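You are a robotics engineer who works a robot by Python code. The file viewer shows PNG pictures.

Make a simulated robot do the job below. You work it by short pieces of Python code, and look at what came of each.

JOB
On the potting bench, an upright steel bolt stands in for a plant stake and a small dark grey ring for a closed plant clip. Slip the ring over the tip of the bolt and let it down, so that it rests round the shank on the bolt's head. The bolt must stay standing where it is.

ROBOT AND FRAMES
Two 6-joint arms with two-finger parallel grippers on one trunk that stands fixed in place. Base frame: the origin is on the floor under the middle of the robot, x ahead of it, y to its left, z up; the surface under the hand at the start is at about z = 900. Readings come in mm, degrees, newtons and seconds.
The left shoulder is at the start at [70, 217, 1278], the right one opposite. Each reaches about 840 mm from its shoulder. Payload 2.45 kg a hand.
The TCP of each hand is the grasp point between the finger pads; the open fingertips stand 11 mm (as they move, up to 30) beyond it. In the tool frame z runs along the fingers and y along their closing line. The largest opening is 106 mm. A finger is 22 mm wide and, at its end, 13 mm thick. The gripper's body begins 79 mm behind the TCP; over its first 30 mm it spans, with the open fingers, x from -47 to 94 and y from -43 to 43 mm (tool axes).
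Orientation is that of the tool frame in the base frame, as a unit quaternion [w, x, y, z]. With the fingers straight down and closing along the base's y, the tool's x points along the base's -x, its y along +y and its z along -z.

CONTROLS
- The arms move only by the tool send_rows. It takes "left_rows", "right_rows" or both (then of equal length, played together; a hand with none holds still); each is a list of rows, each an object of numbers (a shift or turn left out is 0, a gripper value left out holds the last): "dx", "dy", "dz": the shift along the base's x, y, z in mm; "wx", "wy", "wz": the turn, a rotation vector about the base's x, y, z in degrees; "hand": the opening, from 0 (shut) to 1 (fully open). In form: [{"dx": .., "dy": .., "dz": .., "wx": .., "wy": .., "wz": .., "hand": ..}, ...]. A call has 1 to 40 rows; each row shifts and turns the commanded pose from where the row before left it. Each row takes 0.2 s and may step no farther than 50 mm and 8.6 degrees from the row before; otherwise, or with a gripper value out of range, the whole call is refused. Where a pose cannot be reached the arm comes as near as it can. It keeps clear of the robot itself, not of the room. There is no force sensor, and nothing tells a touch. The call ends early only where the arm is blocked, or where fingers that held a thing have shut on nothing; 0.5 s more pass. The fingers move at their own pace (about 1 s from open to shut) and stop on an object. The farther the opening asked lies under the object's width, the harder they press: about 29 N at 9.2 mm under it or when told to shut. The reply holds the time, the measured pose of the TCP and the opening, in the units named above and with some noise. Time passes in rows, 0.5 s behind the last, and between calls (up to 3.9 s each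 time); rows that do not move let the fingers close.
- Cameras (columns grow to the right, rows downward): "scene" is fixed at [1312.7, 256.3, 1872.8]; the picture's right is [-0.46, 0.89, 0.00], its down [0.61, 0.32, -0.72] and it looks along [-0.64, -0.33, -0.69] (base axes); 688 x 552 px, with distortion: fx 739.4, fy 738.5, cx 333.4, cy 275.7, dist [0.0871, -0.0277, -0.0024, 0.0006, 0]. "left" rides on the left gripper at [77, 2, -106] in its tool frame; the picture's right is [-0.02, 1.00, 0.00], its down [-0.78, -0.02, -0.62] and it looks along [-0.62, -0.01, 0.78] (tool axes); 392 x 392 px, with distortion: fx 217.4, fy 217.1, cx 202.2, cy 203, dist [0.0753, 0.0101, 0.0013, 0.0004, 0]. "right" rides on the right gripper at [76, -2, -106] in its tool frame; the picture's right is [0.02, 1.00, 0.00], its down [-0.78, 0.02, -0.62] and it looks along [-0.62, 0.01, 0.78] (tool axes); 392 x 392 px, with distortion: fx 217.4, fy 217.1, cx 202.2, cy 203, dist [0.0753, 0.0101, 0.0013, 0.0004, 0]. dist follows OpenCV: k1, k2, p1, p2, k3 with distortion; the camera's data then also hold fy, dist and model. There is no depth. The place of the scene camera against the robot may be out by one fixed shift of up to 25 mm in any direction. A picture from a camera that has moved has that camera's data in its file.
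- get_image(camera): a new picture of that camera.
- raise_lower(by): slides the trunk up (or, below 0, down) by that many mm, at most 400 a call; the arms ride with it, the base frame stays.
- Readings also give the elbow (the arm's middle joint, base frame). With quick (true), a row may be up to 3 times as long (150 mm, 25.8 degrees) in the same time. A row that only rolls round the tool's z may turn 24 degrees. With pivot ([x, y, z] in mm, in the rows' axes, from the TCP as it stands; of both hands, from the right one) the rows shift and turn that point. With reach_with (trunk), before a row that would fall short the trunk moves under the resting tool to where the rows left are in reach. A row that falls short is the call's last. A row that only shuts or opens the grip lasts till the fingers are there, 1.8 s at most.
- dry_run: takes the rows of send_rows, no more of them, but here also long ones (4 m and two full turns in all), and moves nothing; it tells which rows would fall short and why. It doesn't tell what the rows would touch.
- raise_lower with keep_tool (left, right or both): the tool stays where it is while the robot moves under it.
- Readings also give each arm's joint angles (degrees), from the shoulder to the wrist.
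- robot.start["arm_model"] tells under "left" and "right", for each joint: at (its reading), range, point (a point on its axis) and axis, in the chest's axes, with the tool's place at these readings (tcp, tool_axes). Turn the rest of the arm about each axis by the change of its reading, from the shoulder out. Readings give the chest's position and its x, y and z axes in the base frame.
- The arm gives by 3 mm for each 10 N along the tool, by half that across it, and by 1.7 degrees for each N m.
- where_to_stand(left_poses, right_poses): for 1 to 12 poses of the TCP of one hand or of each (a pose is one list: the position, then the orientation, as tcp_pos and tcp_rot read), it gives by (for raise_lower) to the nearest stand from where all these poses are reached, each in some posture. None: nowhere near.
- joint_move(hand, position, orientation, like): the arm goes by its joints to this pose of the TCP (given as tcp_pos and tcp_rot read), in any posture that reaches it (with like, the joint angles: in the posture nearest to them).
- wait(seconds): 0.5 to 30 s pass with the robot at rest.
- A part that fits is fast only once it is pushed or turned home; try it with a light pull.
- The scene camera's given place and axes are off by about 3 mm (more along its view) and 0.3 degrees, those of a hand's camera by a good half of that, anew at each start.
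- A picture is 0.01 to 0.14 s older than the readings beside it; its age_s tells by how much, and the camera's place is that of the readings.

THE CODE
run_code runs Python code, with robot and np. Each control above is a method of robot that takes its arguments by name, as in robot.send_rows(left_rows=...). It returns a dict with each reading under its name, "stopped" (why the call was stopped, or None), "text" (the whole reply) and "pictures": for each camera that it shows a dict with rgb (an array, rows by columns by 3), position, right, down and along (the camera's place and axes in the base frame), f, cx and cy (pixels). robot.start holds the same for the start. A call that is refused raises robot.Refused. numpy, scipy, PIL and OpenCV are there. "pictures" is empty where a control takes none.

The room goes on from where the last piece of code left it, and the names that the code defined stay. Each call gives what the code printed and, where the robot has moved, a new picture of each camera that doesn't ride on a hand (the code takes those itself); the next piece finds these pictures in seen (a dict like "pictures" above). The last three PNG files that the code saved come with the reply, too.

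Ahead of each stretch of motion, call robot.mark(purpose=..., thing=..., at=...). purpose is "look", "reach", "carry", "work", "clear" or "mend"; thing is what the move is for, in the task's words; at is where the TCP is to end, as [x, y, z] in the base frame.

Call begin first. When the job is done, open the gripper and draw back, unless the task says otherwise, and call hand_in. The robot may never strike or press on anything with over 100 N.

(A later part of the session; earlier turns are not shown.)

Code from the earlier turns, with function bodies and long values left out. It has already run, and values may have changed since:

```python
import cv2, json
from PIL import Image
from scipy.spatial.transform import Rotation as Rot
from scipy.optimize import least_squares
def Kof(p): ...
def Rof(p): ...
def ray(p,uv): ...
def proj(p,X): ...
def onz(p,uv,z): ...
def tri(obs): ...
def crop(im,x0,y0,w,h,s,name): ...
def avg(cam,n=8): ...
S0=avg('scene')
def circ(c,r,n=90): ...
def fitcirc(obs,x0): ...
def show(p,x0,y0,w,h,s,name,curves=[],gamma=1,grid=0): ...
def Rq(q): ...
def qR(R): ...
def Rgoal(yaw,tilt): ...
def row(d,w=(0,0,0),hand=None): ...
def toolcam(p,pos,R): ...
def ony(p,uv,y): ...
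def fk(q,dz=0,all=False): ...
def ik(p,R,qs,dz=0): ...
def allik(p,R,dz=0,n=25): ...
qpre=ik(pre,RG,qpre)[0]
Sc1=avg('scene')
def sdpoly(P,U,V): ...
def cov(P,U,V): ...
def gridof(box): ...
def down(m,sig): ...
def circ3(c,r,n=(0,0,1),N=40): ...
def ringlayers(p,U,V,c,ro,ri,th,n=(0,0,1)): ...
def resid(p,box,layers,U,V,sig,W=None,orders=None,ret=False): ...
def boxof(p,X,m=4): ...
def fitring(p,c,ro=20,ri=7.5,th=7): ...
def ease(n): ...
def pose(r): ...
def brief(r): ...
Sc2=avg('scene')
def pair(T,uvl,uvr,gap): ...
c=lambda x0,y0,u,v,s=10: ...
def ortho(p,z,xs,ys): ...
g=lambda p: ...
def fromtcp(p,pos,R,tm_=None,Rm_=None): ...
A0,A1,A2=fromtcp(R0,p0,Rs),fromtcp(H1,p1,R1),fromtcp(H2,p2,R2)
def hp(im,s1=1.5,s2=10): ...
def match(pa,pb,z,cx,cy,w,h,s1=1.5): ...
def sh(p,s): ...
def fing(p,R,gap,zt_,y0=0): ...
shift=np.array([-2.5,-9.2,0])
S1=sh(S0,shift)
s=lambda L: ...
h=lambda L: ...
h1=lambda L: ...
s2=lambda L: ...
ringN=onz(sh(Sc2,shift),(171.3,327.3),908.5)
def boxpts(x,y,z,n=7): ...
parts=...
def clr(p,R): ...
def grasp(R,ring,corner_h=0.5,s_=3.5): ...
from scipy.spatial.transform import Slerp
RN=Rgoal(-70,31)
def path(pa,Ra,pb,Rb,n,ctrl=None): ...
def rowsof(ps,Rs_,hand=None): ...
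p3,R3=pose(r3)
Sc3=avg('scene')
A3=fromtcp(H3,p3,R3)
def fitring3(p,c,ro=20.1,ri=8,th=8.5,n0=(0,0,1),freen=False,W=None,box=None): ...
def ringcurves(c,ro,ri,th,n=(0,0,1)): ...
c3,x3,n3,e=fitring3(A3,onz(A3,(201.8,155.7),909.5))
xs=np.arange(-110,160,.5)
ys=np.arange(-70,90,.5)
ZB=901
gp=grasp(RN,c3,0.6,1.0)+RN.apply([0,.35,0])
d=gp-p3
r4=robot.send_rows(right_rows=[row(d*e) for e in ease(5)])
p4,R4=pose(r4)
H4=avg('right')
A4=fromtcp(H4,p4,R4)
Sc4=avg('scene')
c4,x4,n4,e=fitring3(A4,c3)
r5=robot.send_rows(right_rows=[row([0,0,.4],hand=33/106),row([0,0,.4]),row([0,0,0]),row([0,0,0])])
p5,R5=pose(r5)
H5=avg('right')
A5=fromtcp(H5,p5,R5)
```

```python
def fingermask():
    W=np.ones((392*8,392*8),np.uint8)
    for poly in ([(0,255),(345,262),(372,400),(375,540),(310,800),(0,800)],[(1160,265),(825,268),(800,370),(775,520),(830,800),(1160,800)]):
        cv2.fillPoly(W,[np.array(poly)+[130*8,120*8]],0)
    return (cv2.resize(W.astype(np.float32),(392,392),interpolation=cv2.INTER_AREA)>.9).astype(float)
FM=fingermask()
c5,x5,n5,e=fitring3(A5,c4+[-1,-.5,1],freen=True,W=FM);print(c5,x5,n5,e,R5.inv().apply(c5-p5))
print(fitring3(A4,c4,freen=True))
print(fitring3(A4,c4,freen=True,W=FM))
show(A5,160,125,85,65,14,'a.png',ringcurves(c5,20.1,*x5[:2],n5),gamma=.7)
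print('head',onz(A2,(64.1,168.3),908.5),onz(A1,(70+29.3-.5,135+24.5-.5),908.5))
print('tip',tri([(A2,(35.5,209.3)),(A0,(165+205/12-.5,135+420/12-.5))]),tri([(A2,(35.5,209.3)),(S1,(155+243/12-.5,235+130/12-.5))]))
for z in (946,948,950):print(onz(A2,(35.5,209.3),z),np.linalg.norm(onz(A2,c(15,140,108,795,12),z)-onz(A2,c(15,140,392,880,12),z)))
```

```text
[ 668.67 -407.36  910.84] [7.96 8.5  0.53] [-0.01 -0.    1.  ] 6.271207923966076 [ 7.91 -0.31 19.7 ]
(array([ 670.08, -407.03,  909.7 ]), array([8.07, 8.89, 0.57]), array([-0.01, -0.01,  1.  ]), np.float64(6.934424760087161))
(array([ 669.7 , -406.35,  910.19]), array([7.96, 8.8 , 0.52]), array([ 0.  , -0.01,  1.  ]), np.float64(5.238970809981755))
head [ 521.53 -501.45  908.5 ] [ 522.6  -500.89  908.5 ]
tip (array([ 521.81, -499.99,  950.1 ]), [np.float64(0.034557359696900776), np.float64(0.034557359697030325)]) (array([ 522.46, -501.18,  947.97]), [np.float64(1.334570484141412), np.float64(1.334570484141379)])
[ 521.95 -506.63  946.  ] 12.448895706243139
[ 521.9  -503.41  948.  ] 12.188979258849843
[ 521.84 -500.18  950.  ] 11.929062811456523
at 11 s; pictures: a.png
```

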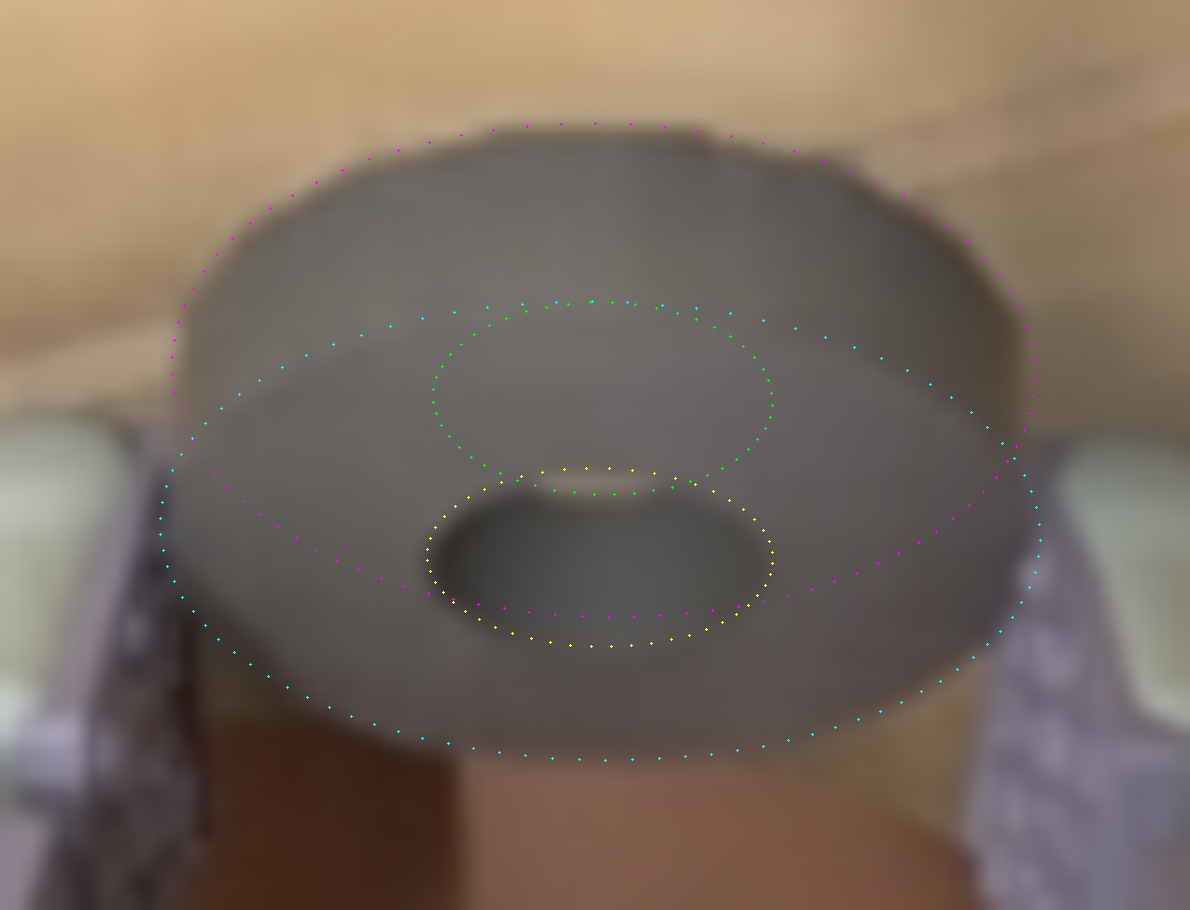

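```python
ringT=np.array([7.6,-.3,20.2]);bolt=np.array([522,-501,949.5])
RB=Rgoal(-20,31)
pB=np.array([522,-501,977.])-RB.apply(ringT)
def path3(pa,Ra,pb,Rb,n,c1,c2):
    t=np.clip(np.r_[0,np.cumsum(ease(n))],0,1);T=t[:,None]
    ps=(1-T)**3*pa+3*T*(1-T)**2*c1+3*T*T*(1-T)*c2+T**3*pb
    return ps,Slerp([0,1],Rot.concatenate([Ra,Rb]))(t**1.4)
ps,Rr=path3(p5,R5,pB,RB,15,p5+[-12,25,60],pB+[25,65,12])
q=np.array(r5['right_joint angles'])
leaves=np.array([[630,-476,1090],[651,-457,1051],[629,-521,1039],[585,-567,1046],[553,-556,1078],[526,-566,1082]])+[-3,-2,3]
G=np.vstack(list(parts.values()))
lf=lambda a,b:round(np.linalg.norm((a+b.apply(G))[:,None]-leaves[None],axis=2).min())
for a,b in zip(ps,Rr):
    q=ik(a,b,q)[0];print(a,clr(a,b),lf(a,b),q)
for dz in (-20,-40,-60):
    a=pB+[0,0,dz];print(clr(a,RB),lf(a,RB),ik(a,RB,q)[0])
rows=rowsof(ps,Rr)
print(robot.dry_run(right_rows=rows+[row([0,0,-60])])['text'])
```

```text
[ 667.8 -404.1  931.8] {'pot1': (9.9, 'bump'), 'pot2': (151.0, 'f-'), 'mug': (35.8, 'cam'), 'low': 902.1} 56 [ 47.74   8.85   0.    49.96 -21.79 -84.12  63.8 ]
[ 667.29 -403.18  934.07] {'pot1': (10.7, 'bump'), 'pot2': (151.2, 'f-'), 'mug': (36.1, 'cam'), 'low': 904.4} 56 [ 47.54   8.81   0.    50.73 -21.76 -84.62  63.53]
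[ 665.36 -401.02  940.25] {'pot1': (12.1, 'f-'), 'pot2': (151.2, 'f-'), 'mug': (38.6, 'cam'), 'low': 910.6} 55 [ 46.72   8.79   0.    53.25 -21.51 -85.97  62.46]
[ 661.01 -398.83  949.18] {'pot1': (13.2, 'f-'), 'pot2': (149.7, 'f-'), 'mug': (44.4, 'body'), 'low': 919.5} 54 [ 45.09   8.99   0.    57.63 -20.82 -87.96  60.35]
[ 653.24 -397.97  959.6 ] {'pot1': (14.5, 'f-'), 'pot2': (145.2, 'f-'), 'mug': (49.4, 'body'), 'low': 929.9} 54 [ 42.59   9.65   0.    63.67 -19.42 -90.33  57.19]
[ 641.5  -399.62  970.28] {'pot1': (16.6, 'f-'), 'pot2': (137.0, 'f-'), 'mug': (61.8, 'body'), 'low': 940.6} 56 [ 39.33  11.05   0.    70.88 -17.   -92.79  53.24]
[ 626.01 -404.47  980.19] {'pot1': (16.6, 'f+'), 'pot2': (125.0, 'f-'), 'mug': (82.2, 'body'), 'low': 950.5} 60 [ 35.47  13.54   0.    78.63 -13.13 -95.04  48.96]
[ 607.73 -412.7   988.57] {'pot1': (16.8, 'f+'), 'pot2': (110.0, 'f-'), 'mug': (104.2, 'f+'), 'low': 958.9} 65 [ 31.18  17.5    0.    86.22  -7.37 -96.76  45.04]
[ 588.17 -423.96  994.92] {'pot1': (20.7, 'f+'), 'pot2': (93.2, 'f-'), 'mug': (128.8, 'f+'), 'low': 965.2} 66 [ 26.57  23.26   0.    92.99   0.56 -97.41  42.16]
[ 569.13 -437.44  999.1 ] {'pot1': (27.1, 'f+'), 'pot2': (76.0, 'f-'), 'mug': (156.4, 'f+'), 'low': 969.4} 70 [ 21.65  30.9    0.    98.41  10.48 -96.25  40.72]
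[ 552.24 -452.02 1001.23] {'pot1': (35.1, 'f+'), 'pot2': (59.7, 'f-'), 'mug': (181.8, 'f+'), 'low': 971.6} 75 [ 16.4   40.09   0.   102.14  21.51 -92.55  40.39]
[ 538.65 -466.46 1001.67] {'pot1': (43.8, 'f+'), 'pot2': (45.2, 'f-'), 'mug': (201.7, 'f+'), 'low': 972.0} 75 [ 10.86  50.02   0.   104.15  32.33 -86.33  40.35]
[ 528.87 -479.5  1000.97] {'pot1': (51.6, 'f+'), 'pot2': (32.9, 'f-'), 'mug': (217.5, 'f+'), 'low': 971.3} 63 [  5.29  59.57   0.   104.72  41.82 -78.56  39.91]
[ 522.69 -489.99  999.76] {'pot1': (57.4, 'f+'), 'pot2': (23.3, 'f-'), 'mug': (229.5, 'f+'), 'low': 970.1} 54 [  0.19  67.71   0.   104.39  49.36 -70.89  39.05]
[ 519.45 -496.91  998.67] {'pot1': (60.9, 'f+'), 'pot2': (17.1, 'f-'), 'mug': (237.1, 'f+'), 'low': 969.0} 49 [ -3.68  73.47   0.   103.79  54.5  -65.05  38.2 ]
[ 518.45 -499.39  998.23] {'pot1': (62.1, 'f+'), 'pot2': (14.8, 'f-'), 'mug': (239.8, 'f+'), 'low': 968.6} 48 [ -5.23  75.68   0.   103.51  56.44 -62.74  37.87]
{'pot1': (65.1, 'f+'), 'pot2': (17.8, 'f-'), 'mug': (239.8, 'f+'), 'low': 948.6} 54 [ -4.62  70.57   0.   102.28  52.53 -63.53  35.8 ]
{'pot1': (69.8, 'f+'), 'pot2': (20.8, 'f-'), 'mug': (239.8, 'f+'), 'low': 928.6} 60 [ -4.24  66.05   0.   100.82  49.07 -63.66  33.77]
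{'pot1': (74.8, 'f+'), 'pot2': (25.4, 'f-'), 'mug': (239.8, 'f+'), 'low': 908.6} 68 [ -3.93  61.9    0.    99.12  45.94 -63.33  31.74]
every row is in reach
at 11 s; pictures: scene
```

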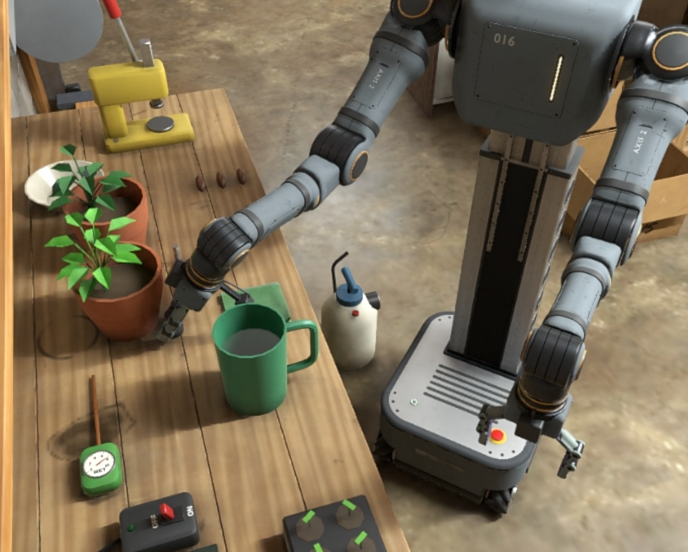

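```python
RB=Rgoal(-38,31)
pB=np.array([522,-501,977.])-RB.apply(ringT)
ps,Rr=path3(p5,R5,pB,RB,14,p5+[-14,32,58],pB+[15,70,12])
cl=[clr(a,b) for a,b in zip(ps,Rr)]
m={k:min(x[k] for x in cl[1:]) for k in ('pot1','pot2','mug')};print(m,ik(pB,RB,qpre)[0])
rows=rowsof(ps,Rr)
t=robot.dry_run(right_rows=rows+[row([0,0,-60])])['text'];print(t)
assert 'every row is in reach' in t and min(v[0] for v in m.values())>9
robot.mark(purpose='carry',thing='dark grey ring',at=(pB+[0,0,-59]).tolist())
r6=robot.send_rows(right_rows=rows);brief(r6);p6,R6=pose(r6);print(pB,qR(RB))
H6=avg('right');A6=fromtcp(H6,p6,R6);print(toolcam(H6,p6,R6)['position']);Sc6=avg('scene')
bc=[circ(bolt,6,30),circ([522,-501,908.5],10.4,40)]
show(A6,110,60,180,180,6,'a.png',ringcurves(p6+R6.apply(ringT),20.1,8,8.7)[:2]+bc,gamma=.8)
show(sh(Sc6,shift),145,195,70,80,13,'b.png',ringcurves(p6+R6.apply(ringT),20.1,8,8.7)[:2]+bc,gamma=.8)
```

```text
{'pot1': (11.2, 'bump'), 'pot2': (23.7, 'f-'), 'mug': (36.0, 'cam')} [  5.66  58.66   0.   104.09  37.09 -82.49  49.2 ]
every row is in reach
13.8 None [520.3, -496.7, 997.0] [0.252, 0.315, 0.911, -0.086] 39.6 [4.8, 59.9, 0.0, 104.8, 37.9, -81.8, 50.4] [5.3, -2.3, 1278.8]
[ 519.12 -498.37  998.23] [ 0.25  0.31  0.91 -0.09]
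[  75.53   -2.33 -106.71]
at 14 s; pictures: scene, a.png, b.png
```

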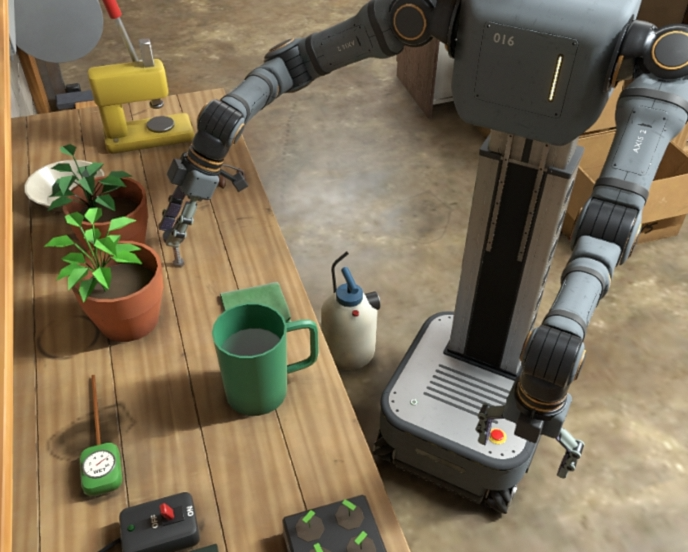

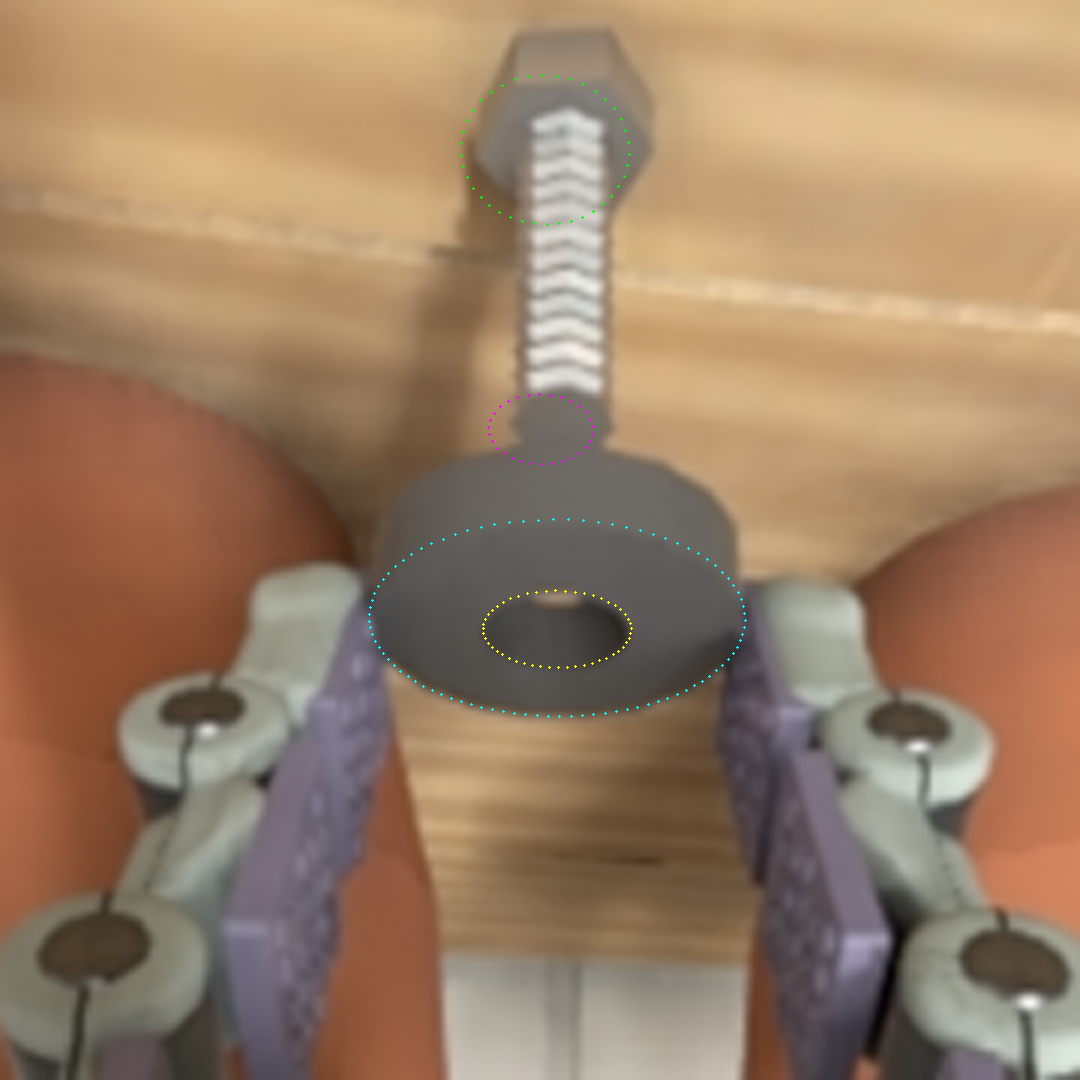

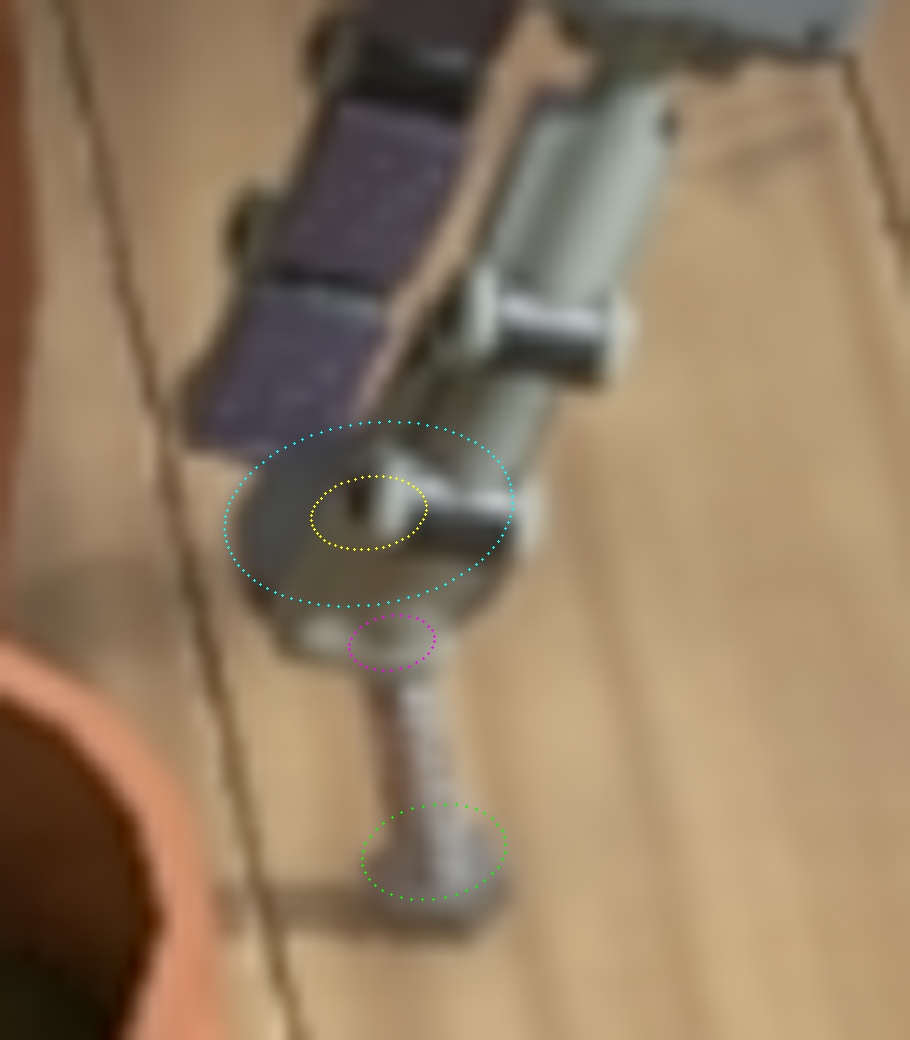

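```python
show(A6,178,58,52,86,14,'a.png',gamma=1)
show(Sc6,155,220,40,52,22,'b.png',gamma=.8)
show(Sc1,155,220,40,52,22,'c.png',gamma=.8)
W=FM.copy();W[:137,192:215]=0
c6,x6,n6,e=fitring3(A6,p6+R6.apply(ringT),freen=True,W=W);print(c6,x6,n6,e,R6.inv().apply(c6-p6))
print(A6['position'])
```

```text
[ 522.93 -499.31  976.27] [8.07 8.96 0.55] [ 0.   -0.02  1.  ] 8.320909694657804 [ 7.49 -0.48 19.68]
[ 424.87 -424.51 1048.95]
at 14 s; pictures: a.png, b.png, c.png
```

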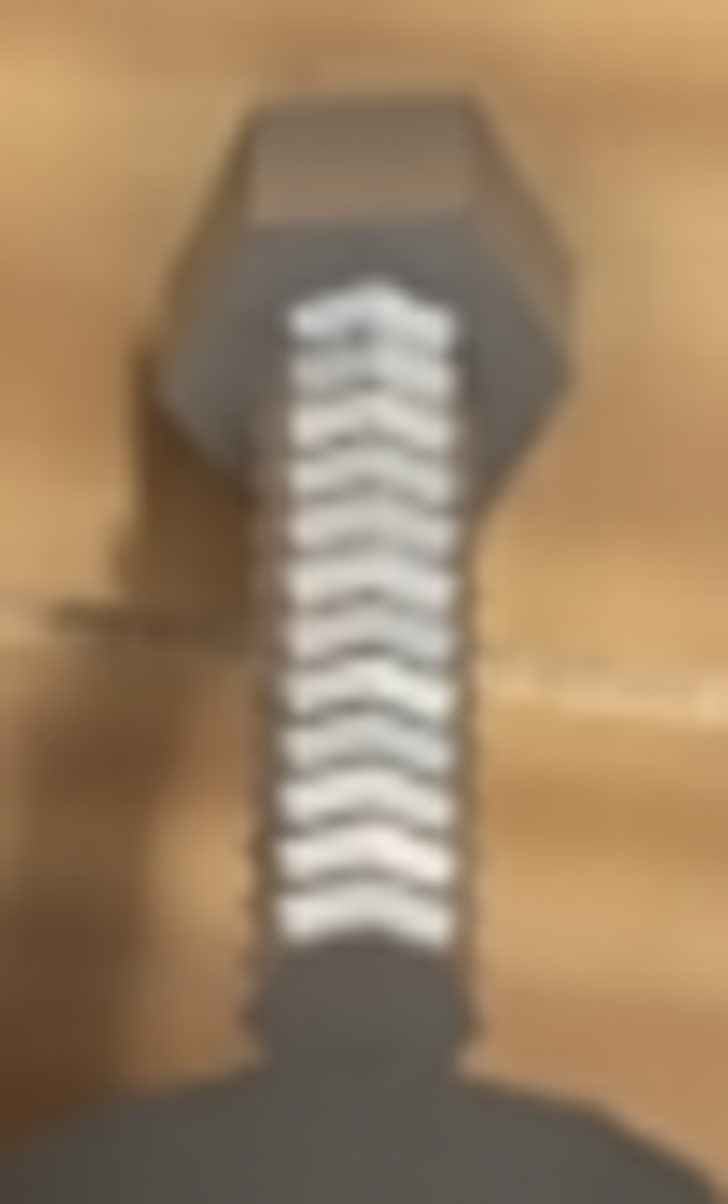

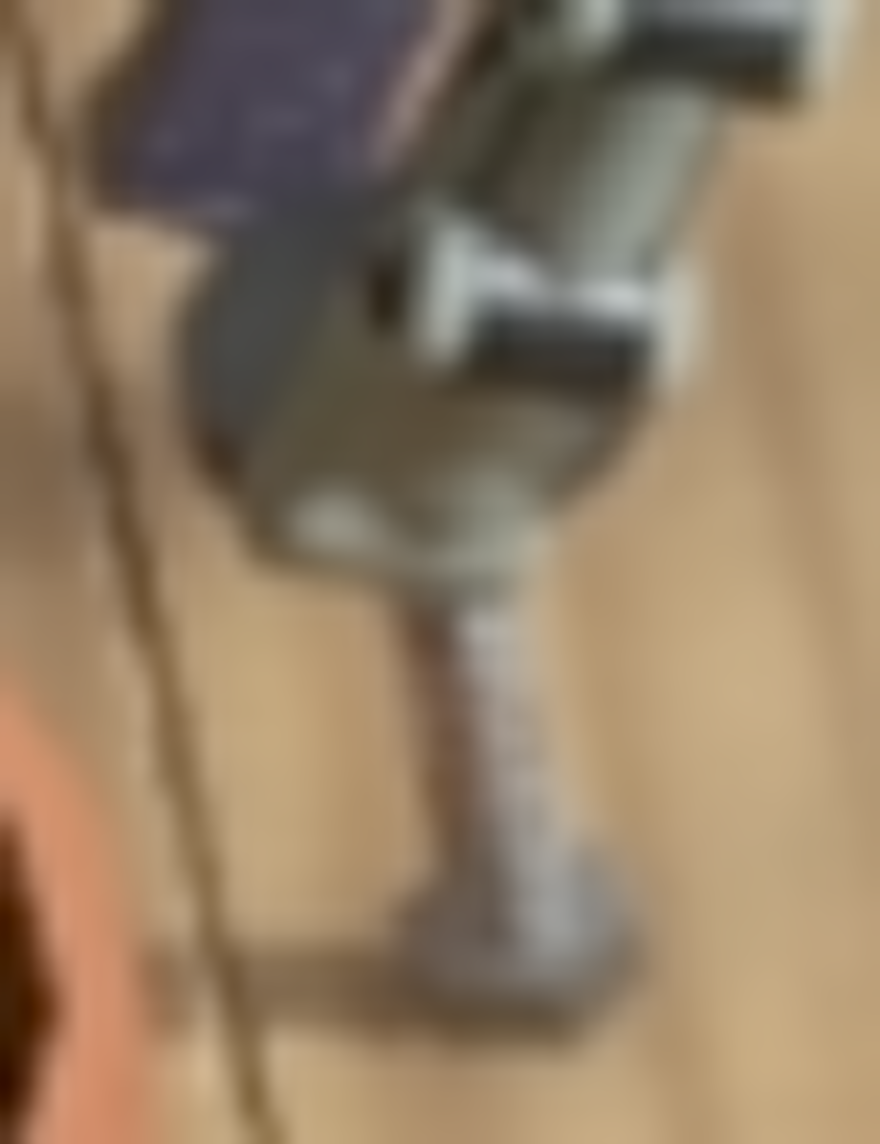

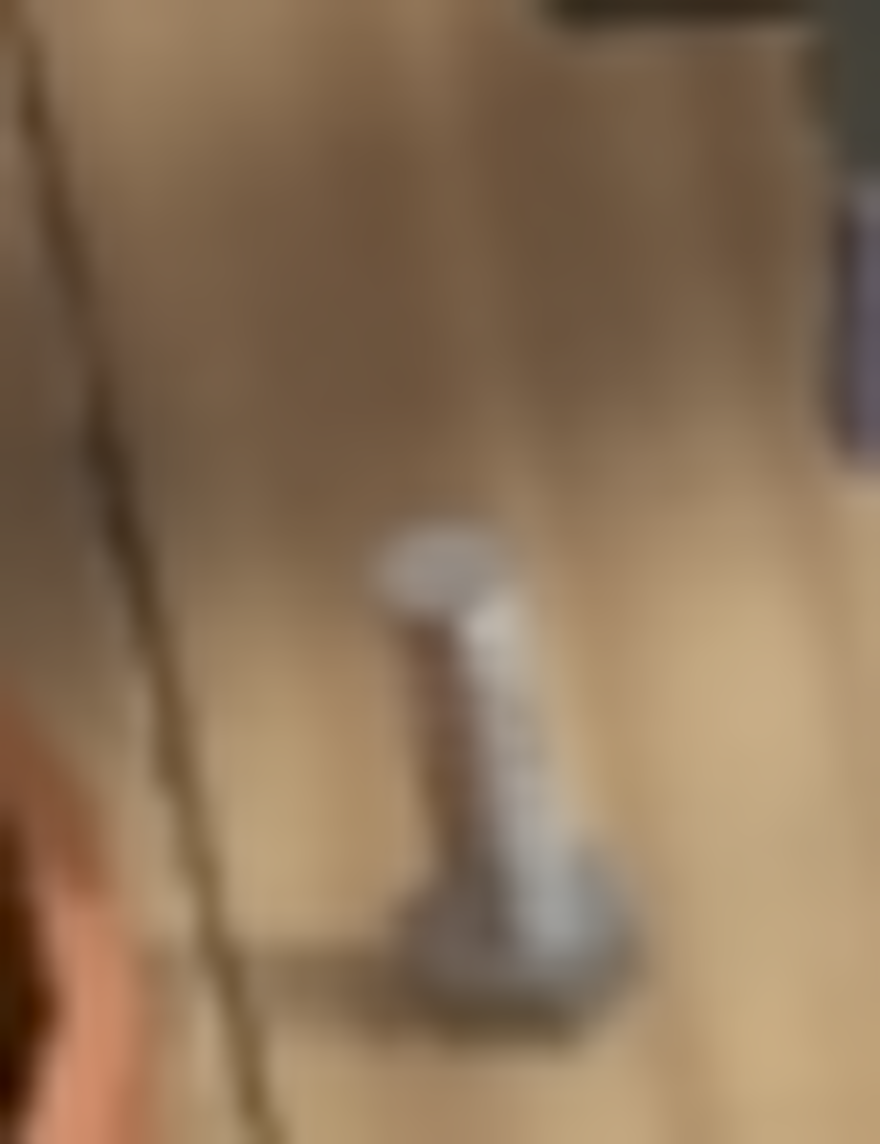

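```python
a6=lambda u,v:c(178,58,u,v,14);a2=lambda u,v:c(15,140,u,v,12);sc=lambda u,v:c(155,220,u,v,22)
def hexv(b,ang,Rh,k,h): 
    a=np.radians(ang+60*k);return np.array(b)+[Rh*np.cos(a),Rh*np.sin(a),h]
o6=[(1,0,(252,100)),(0,0,(474,88)),(1,1,(250,230)),(0,1,(476,214)),(2,1,(155,400)),(-1,1,(577,372)),(-1,0,(577,255))]
o2=[(1,0,(470,160)),(0,0,(635,133)),(-1,0,(815,250)),(1,1,(410,240)),(0,1,(580,215)),(-1,1,(770,335)),(-2,1,(775,462))]
def f(x):
    b6=x[:3];b2=x[3:6];ang,Rh,hh,L=x[6:]
    r=[proj(A6,hexv(b6,ang,Rh,k,t*hh))[0]-a6(*uv) for k,t,uv in o6]+[proj(A2,hexv(b2,ang,Rh,k,t*hh))[0]-a2(*uv) for k,t,uv in o2]
    r+=[2*(proj(A6,b6+[0,0,L])[0]-a6(363,1015)),2*(proj(A2,b2+[0,0,L])[0]-a2(252,838))]
    return np.r_[np.ravel(r),(b2[2]-901)/2,(b6[2]-901)/2]
r=least_squares(f,[523,-499,901,522,-501,901,110,11,7.5,48.5]);print(r.x,r.fun.std());BX=r.x
fw=np.array([np.cos(np.radians(-38)),np.sin(np.radians(-38)),0]);lat=np.array([-fw[1],fw[0],0])
tip6=BX[:3]+[0,0,BX[9]]
print('hand only: bolt-ring fw,lat,z',(tip6-c6)@fw,(tip6-c6)@lat,(tip6-c6)[2])
print('tip dia',np.linalg.norm(onz(A6,a6(243,1020),tip6[2])-onz(A6,a6(483,1025),tip6[2])))
# scene anchored on the bolt's tip
o,dd=ray(sh(Sc1,shift),sc(440,570));shB=shift+(tip6-o)-dd*((tip6-o)@dd);print(shB)
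SB=sh(Sc6,shB)
E=np.array([sc(*uv) for uv in [(215,255),(185,300),(175,350),(183,420),(210,480),(645,410),(620,460),(585,490),(555,510)]])
oc,dc=ray(A6,proj(A6,c6)[0])
def f2(x):
    cc=c6+dc*x[0];Pp=proj(SB,np.r_[circ3(cc,x[1]),circ3(cc-[0,0,8.7],x[1])]);return sdpoly(Pp,E[:,0],E[:,1])
r=least_squares(f2,[.1,20]);print(r.x,r.fun);c6b=c6+dc*r.x[0]
print('with scene',(tip6-c6b)@fw,(tip6-c6b)@lat,(tip6-c6b)[2],R6.inv().apply(c6b-p6))
def boltcurves(b,X=BX):
    ang,Rh,hh,L=X[6:]
    hx=lambda h:np.vstack([np.linspace(hexv(b,ang,Rh,k,h),hexv(b,ang,Rh,k+1,h),8) for k in range(6)])
    return [np.vstack([hx(0),hx(hh),circ(np.array(b)+[0,0,L],6,30)])]
show(SB,155,220,40,52,22,'b.png',boltcurves(BX[:3])+ringcurves(c6b,20,8,8.7)[:3],gamma=.8)
show(sh(Sc1,shB),155,220,40,52,22,'c.png',boltcurves(BX[:3]),gamma=.8)
show(A6,178,58,52,86,14,'a.png',boltcurves(BX[:3]))
```

```text
[ 523.16 -498.62  900.59  521.93 -500.58  901.43  115.92   10.99    8.36
   48.3 ] 0.2619480260575395
hand only: bolt-ring fw,lat,z -0.24330791091235182 0.6914804638922927 -27.372157305927203
tip dia 11.813121305298722
[-4.02 -8.18  0.47]
[-2.43 19.66] [-0.61 -0.51 -0.2   0.12  0.26 -0.12  0.32  0.42  0.53]
with scene 1.8482146353445 0.7156613303434253 -28.605029271331546 [ 8.65 -0.5  17.55]
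at 14 s; pictures: b.png, c.png, a.png
```

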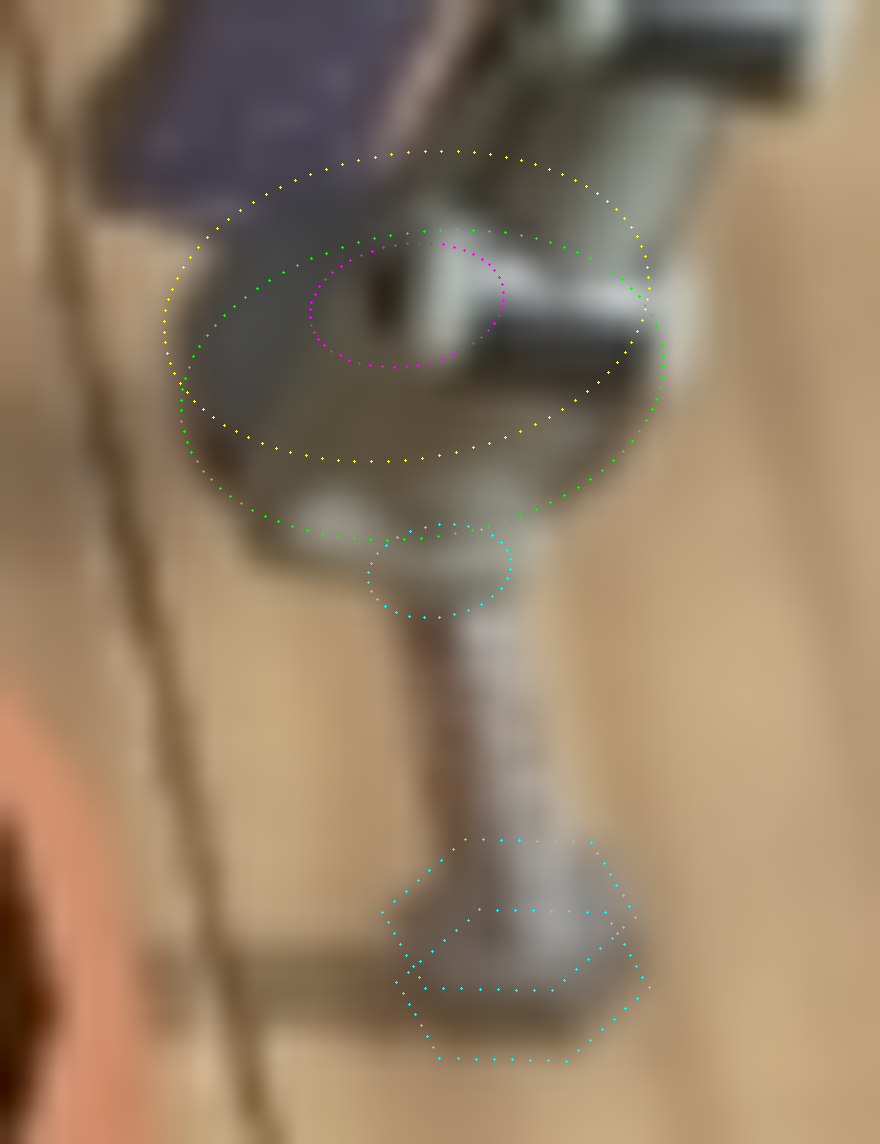

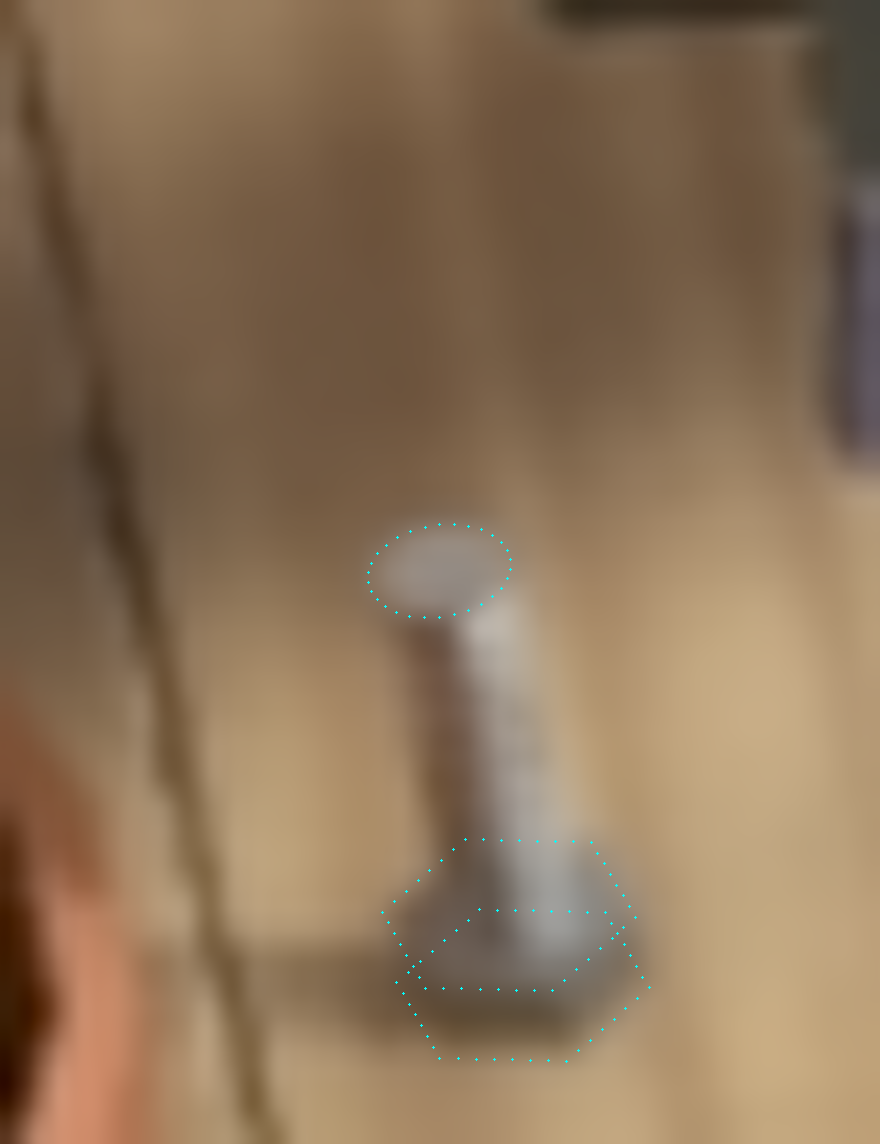

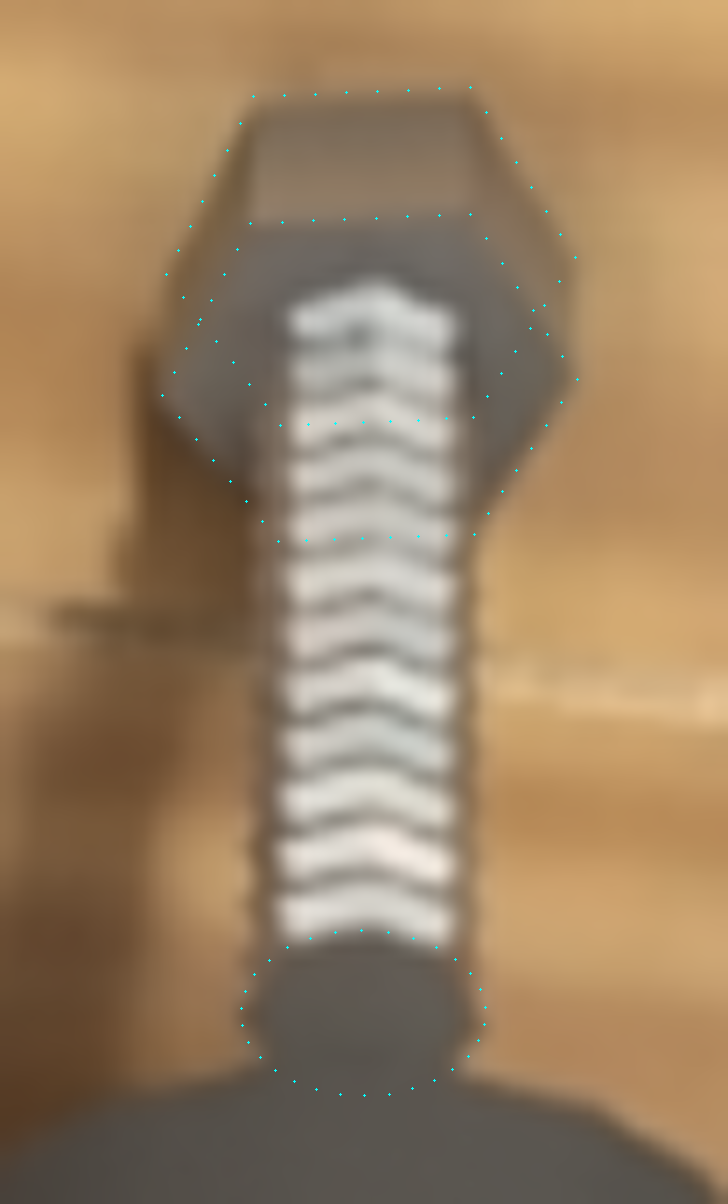

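```python
Sc6=avg('scene',24);SB=sh(Sc6,shB)
def lin(p,g):
    q=dict(p);q['f32']=255*(np.clip(p['f32'],0,255)/255)**g;return q
def polymask(shape,x0,y0,s,polys):
    M=np.zeros((shape[0]*4,shape[1]*4),np.uint8)
    for pl in polys: cv2.fillPoly(M,[np.round((np.array(pl)/s+[x0,y0])*4).astype(np.int32)],1)
    return (cv2.resize(M.astype(np.float32),(shape[1],shape[0]),interpolation=cv2.INTER_AREA)>.5).astype(float)
def fitsil(p,c0,masks,box,ro=None,sig=None,th=8.7):
    U,V=gridof(box)
    def f(x):
        cc=c0+x[0]*p['right']+x[1]*p['down'];r_=ro or x[2]
        s_=cov(proj(p,np.r_[circ3(cc,r_),circ3(cc-[0,0,th],r_)]),U,V)
        return np.concatenate([resid(p,box,[1-s_,s_],U,V,sig or x[3],W=M[box[1]:box[1]+box[3],box[0]:box[0]+box[2]],orders=[0,0]) for M in masks])
    r=least_squares(f,[.1,.1,20,.7]);return r.x,np.sqrt((r.fun**2).sum()/3/sum(M.sum() for M in masks))
sz=Sc6['rgb'].shape
ML=polymask(sz,155,220,22,[[(150,265),(280,265),(270,370),(130,370)]])
ML2=polymask(sz,155,220,22,[[(135,370),(260,370),(255,490),(165,500)]])
MR=polymask(sz,155,220,22,[[(610,405),(700,405),(660,510),(585,560),(560,480)]])
for g_ in (1,2.2):
    for ro in (None,19.6,20):
        x,e=fitsil(lin(SB,g_),c6,[ML,ML2,MR],(155,220,40,35),ro=ro);print(g_,ro,x,e)
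# calibration on the ring lying on the bench
Sx=sh(Sc2,shift)
Ms=[polymask(sz,140,295,15,[pl]) for pl in ([(570,390),(650,370),(710,480),(700,570),(600,560)],[(330,400),(440,355),(460,410),(330,490),(290,450)],[(470,625),(570,600),(600,660),(480,700)])]
for g_ in (1,2.2): print('bench',g_,fitsil(lin(Sx,g_),ringN,Ms,(150,310,45,38)))
Ms=[polymask(sz,155,235,12,[pl]) for pl in ([(500,600),(600,620),(650,740),(630,800),(560,770),(500,670)],[(350,640),(460,600),(470,670),(370,730),(325,700)],[(470,825),(560,795),(590,840),(480,890)])]
for g_ in (1,2.2): print('bench0',g_,fitsil(lin(S1,g_),onz(S1,(193.6,295.1),909.5),Ms,(175,280,40,35)))
np.set_printoptions(linewidth=200)
for Pq in (S0,Sc1,Sc3):
    print(Pq['f32'][241:251,169:181,2].round().astype(int))
```

```text
1 None [ 1.56  0.27 19.38  0.51] 4.196211863715537
1 19.6 [ 1.71  0.1  20.    0.53] 4.333478368270581
1 20 [ 1.94 -0.26 20.    0.62] 5.086317735232288
2.2 None [ 1.54  0.28 19.76  0.55] 2.5742808913978035
2.2 19.6 [ 1.43  0.41 20.    0.55] 2.6348506960909397
2.2 20 [ 1.63  0.07 20.    0.61] 2.7217969591355464
bench 1 (array([-0.47, -0.99, 19.77,  0.59]), np.float64(4.4807777069751475))
bench 2.2 (array([-0.81, -0.88, 20.42,  0.58]), np.float64(2.924100552571144))
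bench0 1 (array([ 0.13, -0.26, 19.6 ,  0.53]), np.float64(6.86969636050454))
bench0 2.2 (array([ 0.06, -0.13, 20.06,  0.57]), np.float64(6.21077947690008))
[[ 88  88  88  87  88  91  94 100 106 107  99  92]
 [ 85  85  86  87  90  93  97 102 108 110 102  94]
 [ 86  86  87  90  94 100 103 106 110 112 105  96]
 [ 87  87  90  95  98 101 102 102 106 113 108  97]
 [ 88  88  92  98 103 108 109 106 106 116 112  99]
 [ 89  88  92  97 104 110 111 110 117 124 117 102]
 [ 89  88  90  85  86  96 100 118 139 139 122 105]
 [ 91  90  91  80  58  54  77 138 156 143 125 108]
 [ 93  91  92  85  58  44  63 119 144 141 126 110]
 [ 95  92  93  91  68  51  63 107 138 138 127 112]]
[[ 48  48  49  50  50  53  56  59  65  68  64  60]
 [ 47  49  50  51  52  54  58  61  68  74  71  65]
 [ 50  51  52  56  60  67  71  72  75  79  75  69]
 [ 52  54  58  68  87  99 103 100  93  85  81  73]
 [ 55  57  65  85 103 109 110 109 104  94  88  80]
 [ 60  60  67  87 104 109 109 110 114 108  96  86]
 [ 63  63  66  72  86  94  99 118 139 128 102  90]
 [ 68  68  69  64  56  55  78 138 155 137 110  96]
 [ 72  72  73  70  54  44  63 117 141 136 116 101]
 [ 76  75  77  77  63  50  61 104 134 134 119 105]]
[[ 83  82  81  81  82  84  86  91  96  96  88  83]
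 [ 80  80  81  81  82  85  88  92  97  99  92  84]
 [ 80  80  82  84  87  91  94  96 100 101  94  85]
 [ 81  82  84  89  93  96  98  97  99 103  97  87]
 [ 82  82  86  93  99 104 104 102 101 106 100  88]
 [ 83  83  86  92 100 106 107 104 110 115 105  91]
 [ 84  83  84  80  83  92  96 110 132 131 110  92]
 [ 85  84  85  76  56  53  75 131 148 135 113  95]
 [ 86  84  86  80  56  42  58 110 133 132 114  97]
 [ 88  84  86  84  66  47  54  96 125 130 116  99]]
at 14 s; pictures: none, as the robot has not moved
```

```python
xs=np.arange(-260,200,.8);ys=np.arange(-150,90,.8)
Image.fromarray(np.clip(np.vstack([np.hstack([ortho(A1,ZB,xs,ys),ortho(A2,ZB,xs,ys)]),np.hstack([ortho(A4,ZB,xs,ys),ortho(A6,ZB,xs,ys)]),np.hstack([ortho(A0,ZB,xs,ys),ortho(S1,ZB,xs,ys)])]),0,255).astype(np.uint8)).save('b.png')
```

```text
at 14 s; pictures: b.png
```

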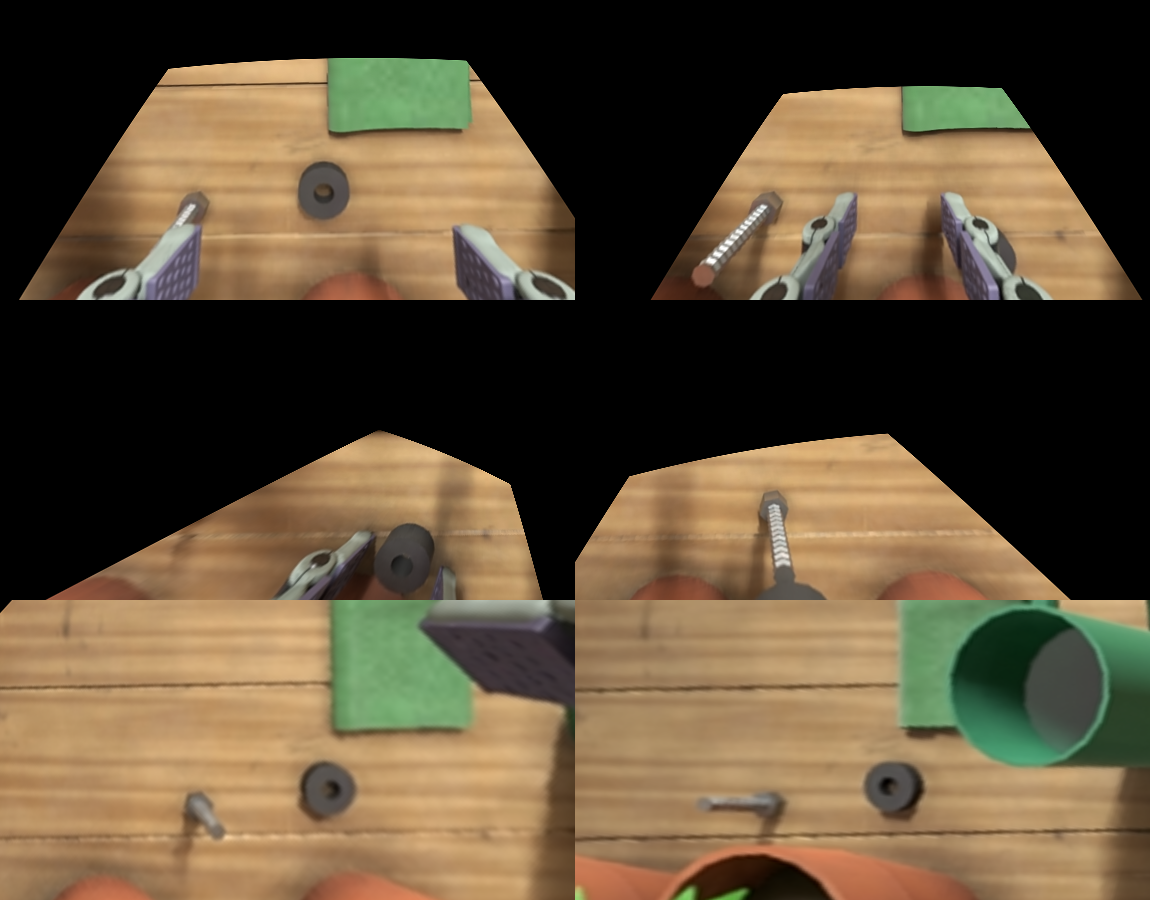

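```python
c6l,x6,n6,e=fitring3(lin(A6,2.2),c6,ro=20,freen=True,W=W);print(c6l,x6,n6,e,R6.inv().apply(c6l-p6),(tip6-c6l)@fw,(tip6-c6l)@lat)
o,dd=ray(sh(Sc1,shift),(174.9,245.4));shB=shift+(tip6-o)-dd*((tip6-o)@dd)
d=.6*fw+.7*lat+[0,0,-15.5]
r7=robot.send_rows(right_rows=[row(d*e) for e in ease(5)]);brief(r7);p7,R7=pose(r7);print('cmd',d,'got',p7-p6)
H7=avg('right');A7=fromtcp(H7,p7,R7);print(H7['position']-H6['position']);Sc7=avg('scene',24)
show(A7,165,60,80,130,9,'a.png',boltcurves(BX[:3]))
show(sh(Sc7,shB),155,220,40,52,22,'b.png',boltcurves(BX[:3])+ringcurves(c6-.8*fw+p7-p6,20,8,8.5)[:3],gamma=.8)
```

```text
[ 508.54 -492.44  985.82] [11.28  9.44  0.86] [ 0.02 -0.13  1.  ] 5.167335174906281 [15.93 -3.93  3.49] 15.323697612586761 4.136783387211115
15.0 None [520.6, -497.3, 981.6] [0.253, 0.315, 0.911, -0.087] 39.6 [4.1, 57.8, 0.0, 103.8, 35.8, -80.7, 49.6] [5.5, -2.2, 1278.8]
cmd [  0.9    0.18 -15.5 ] got [  0.3  -0.6 -15.4]
[  0.1  -1.  -16. ]
at 15 s; pictures: scene, a.png, b.png
```

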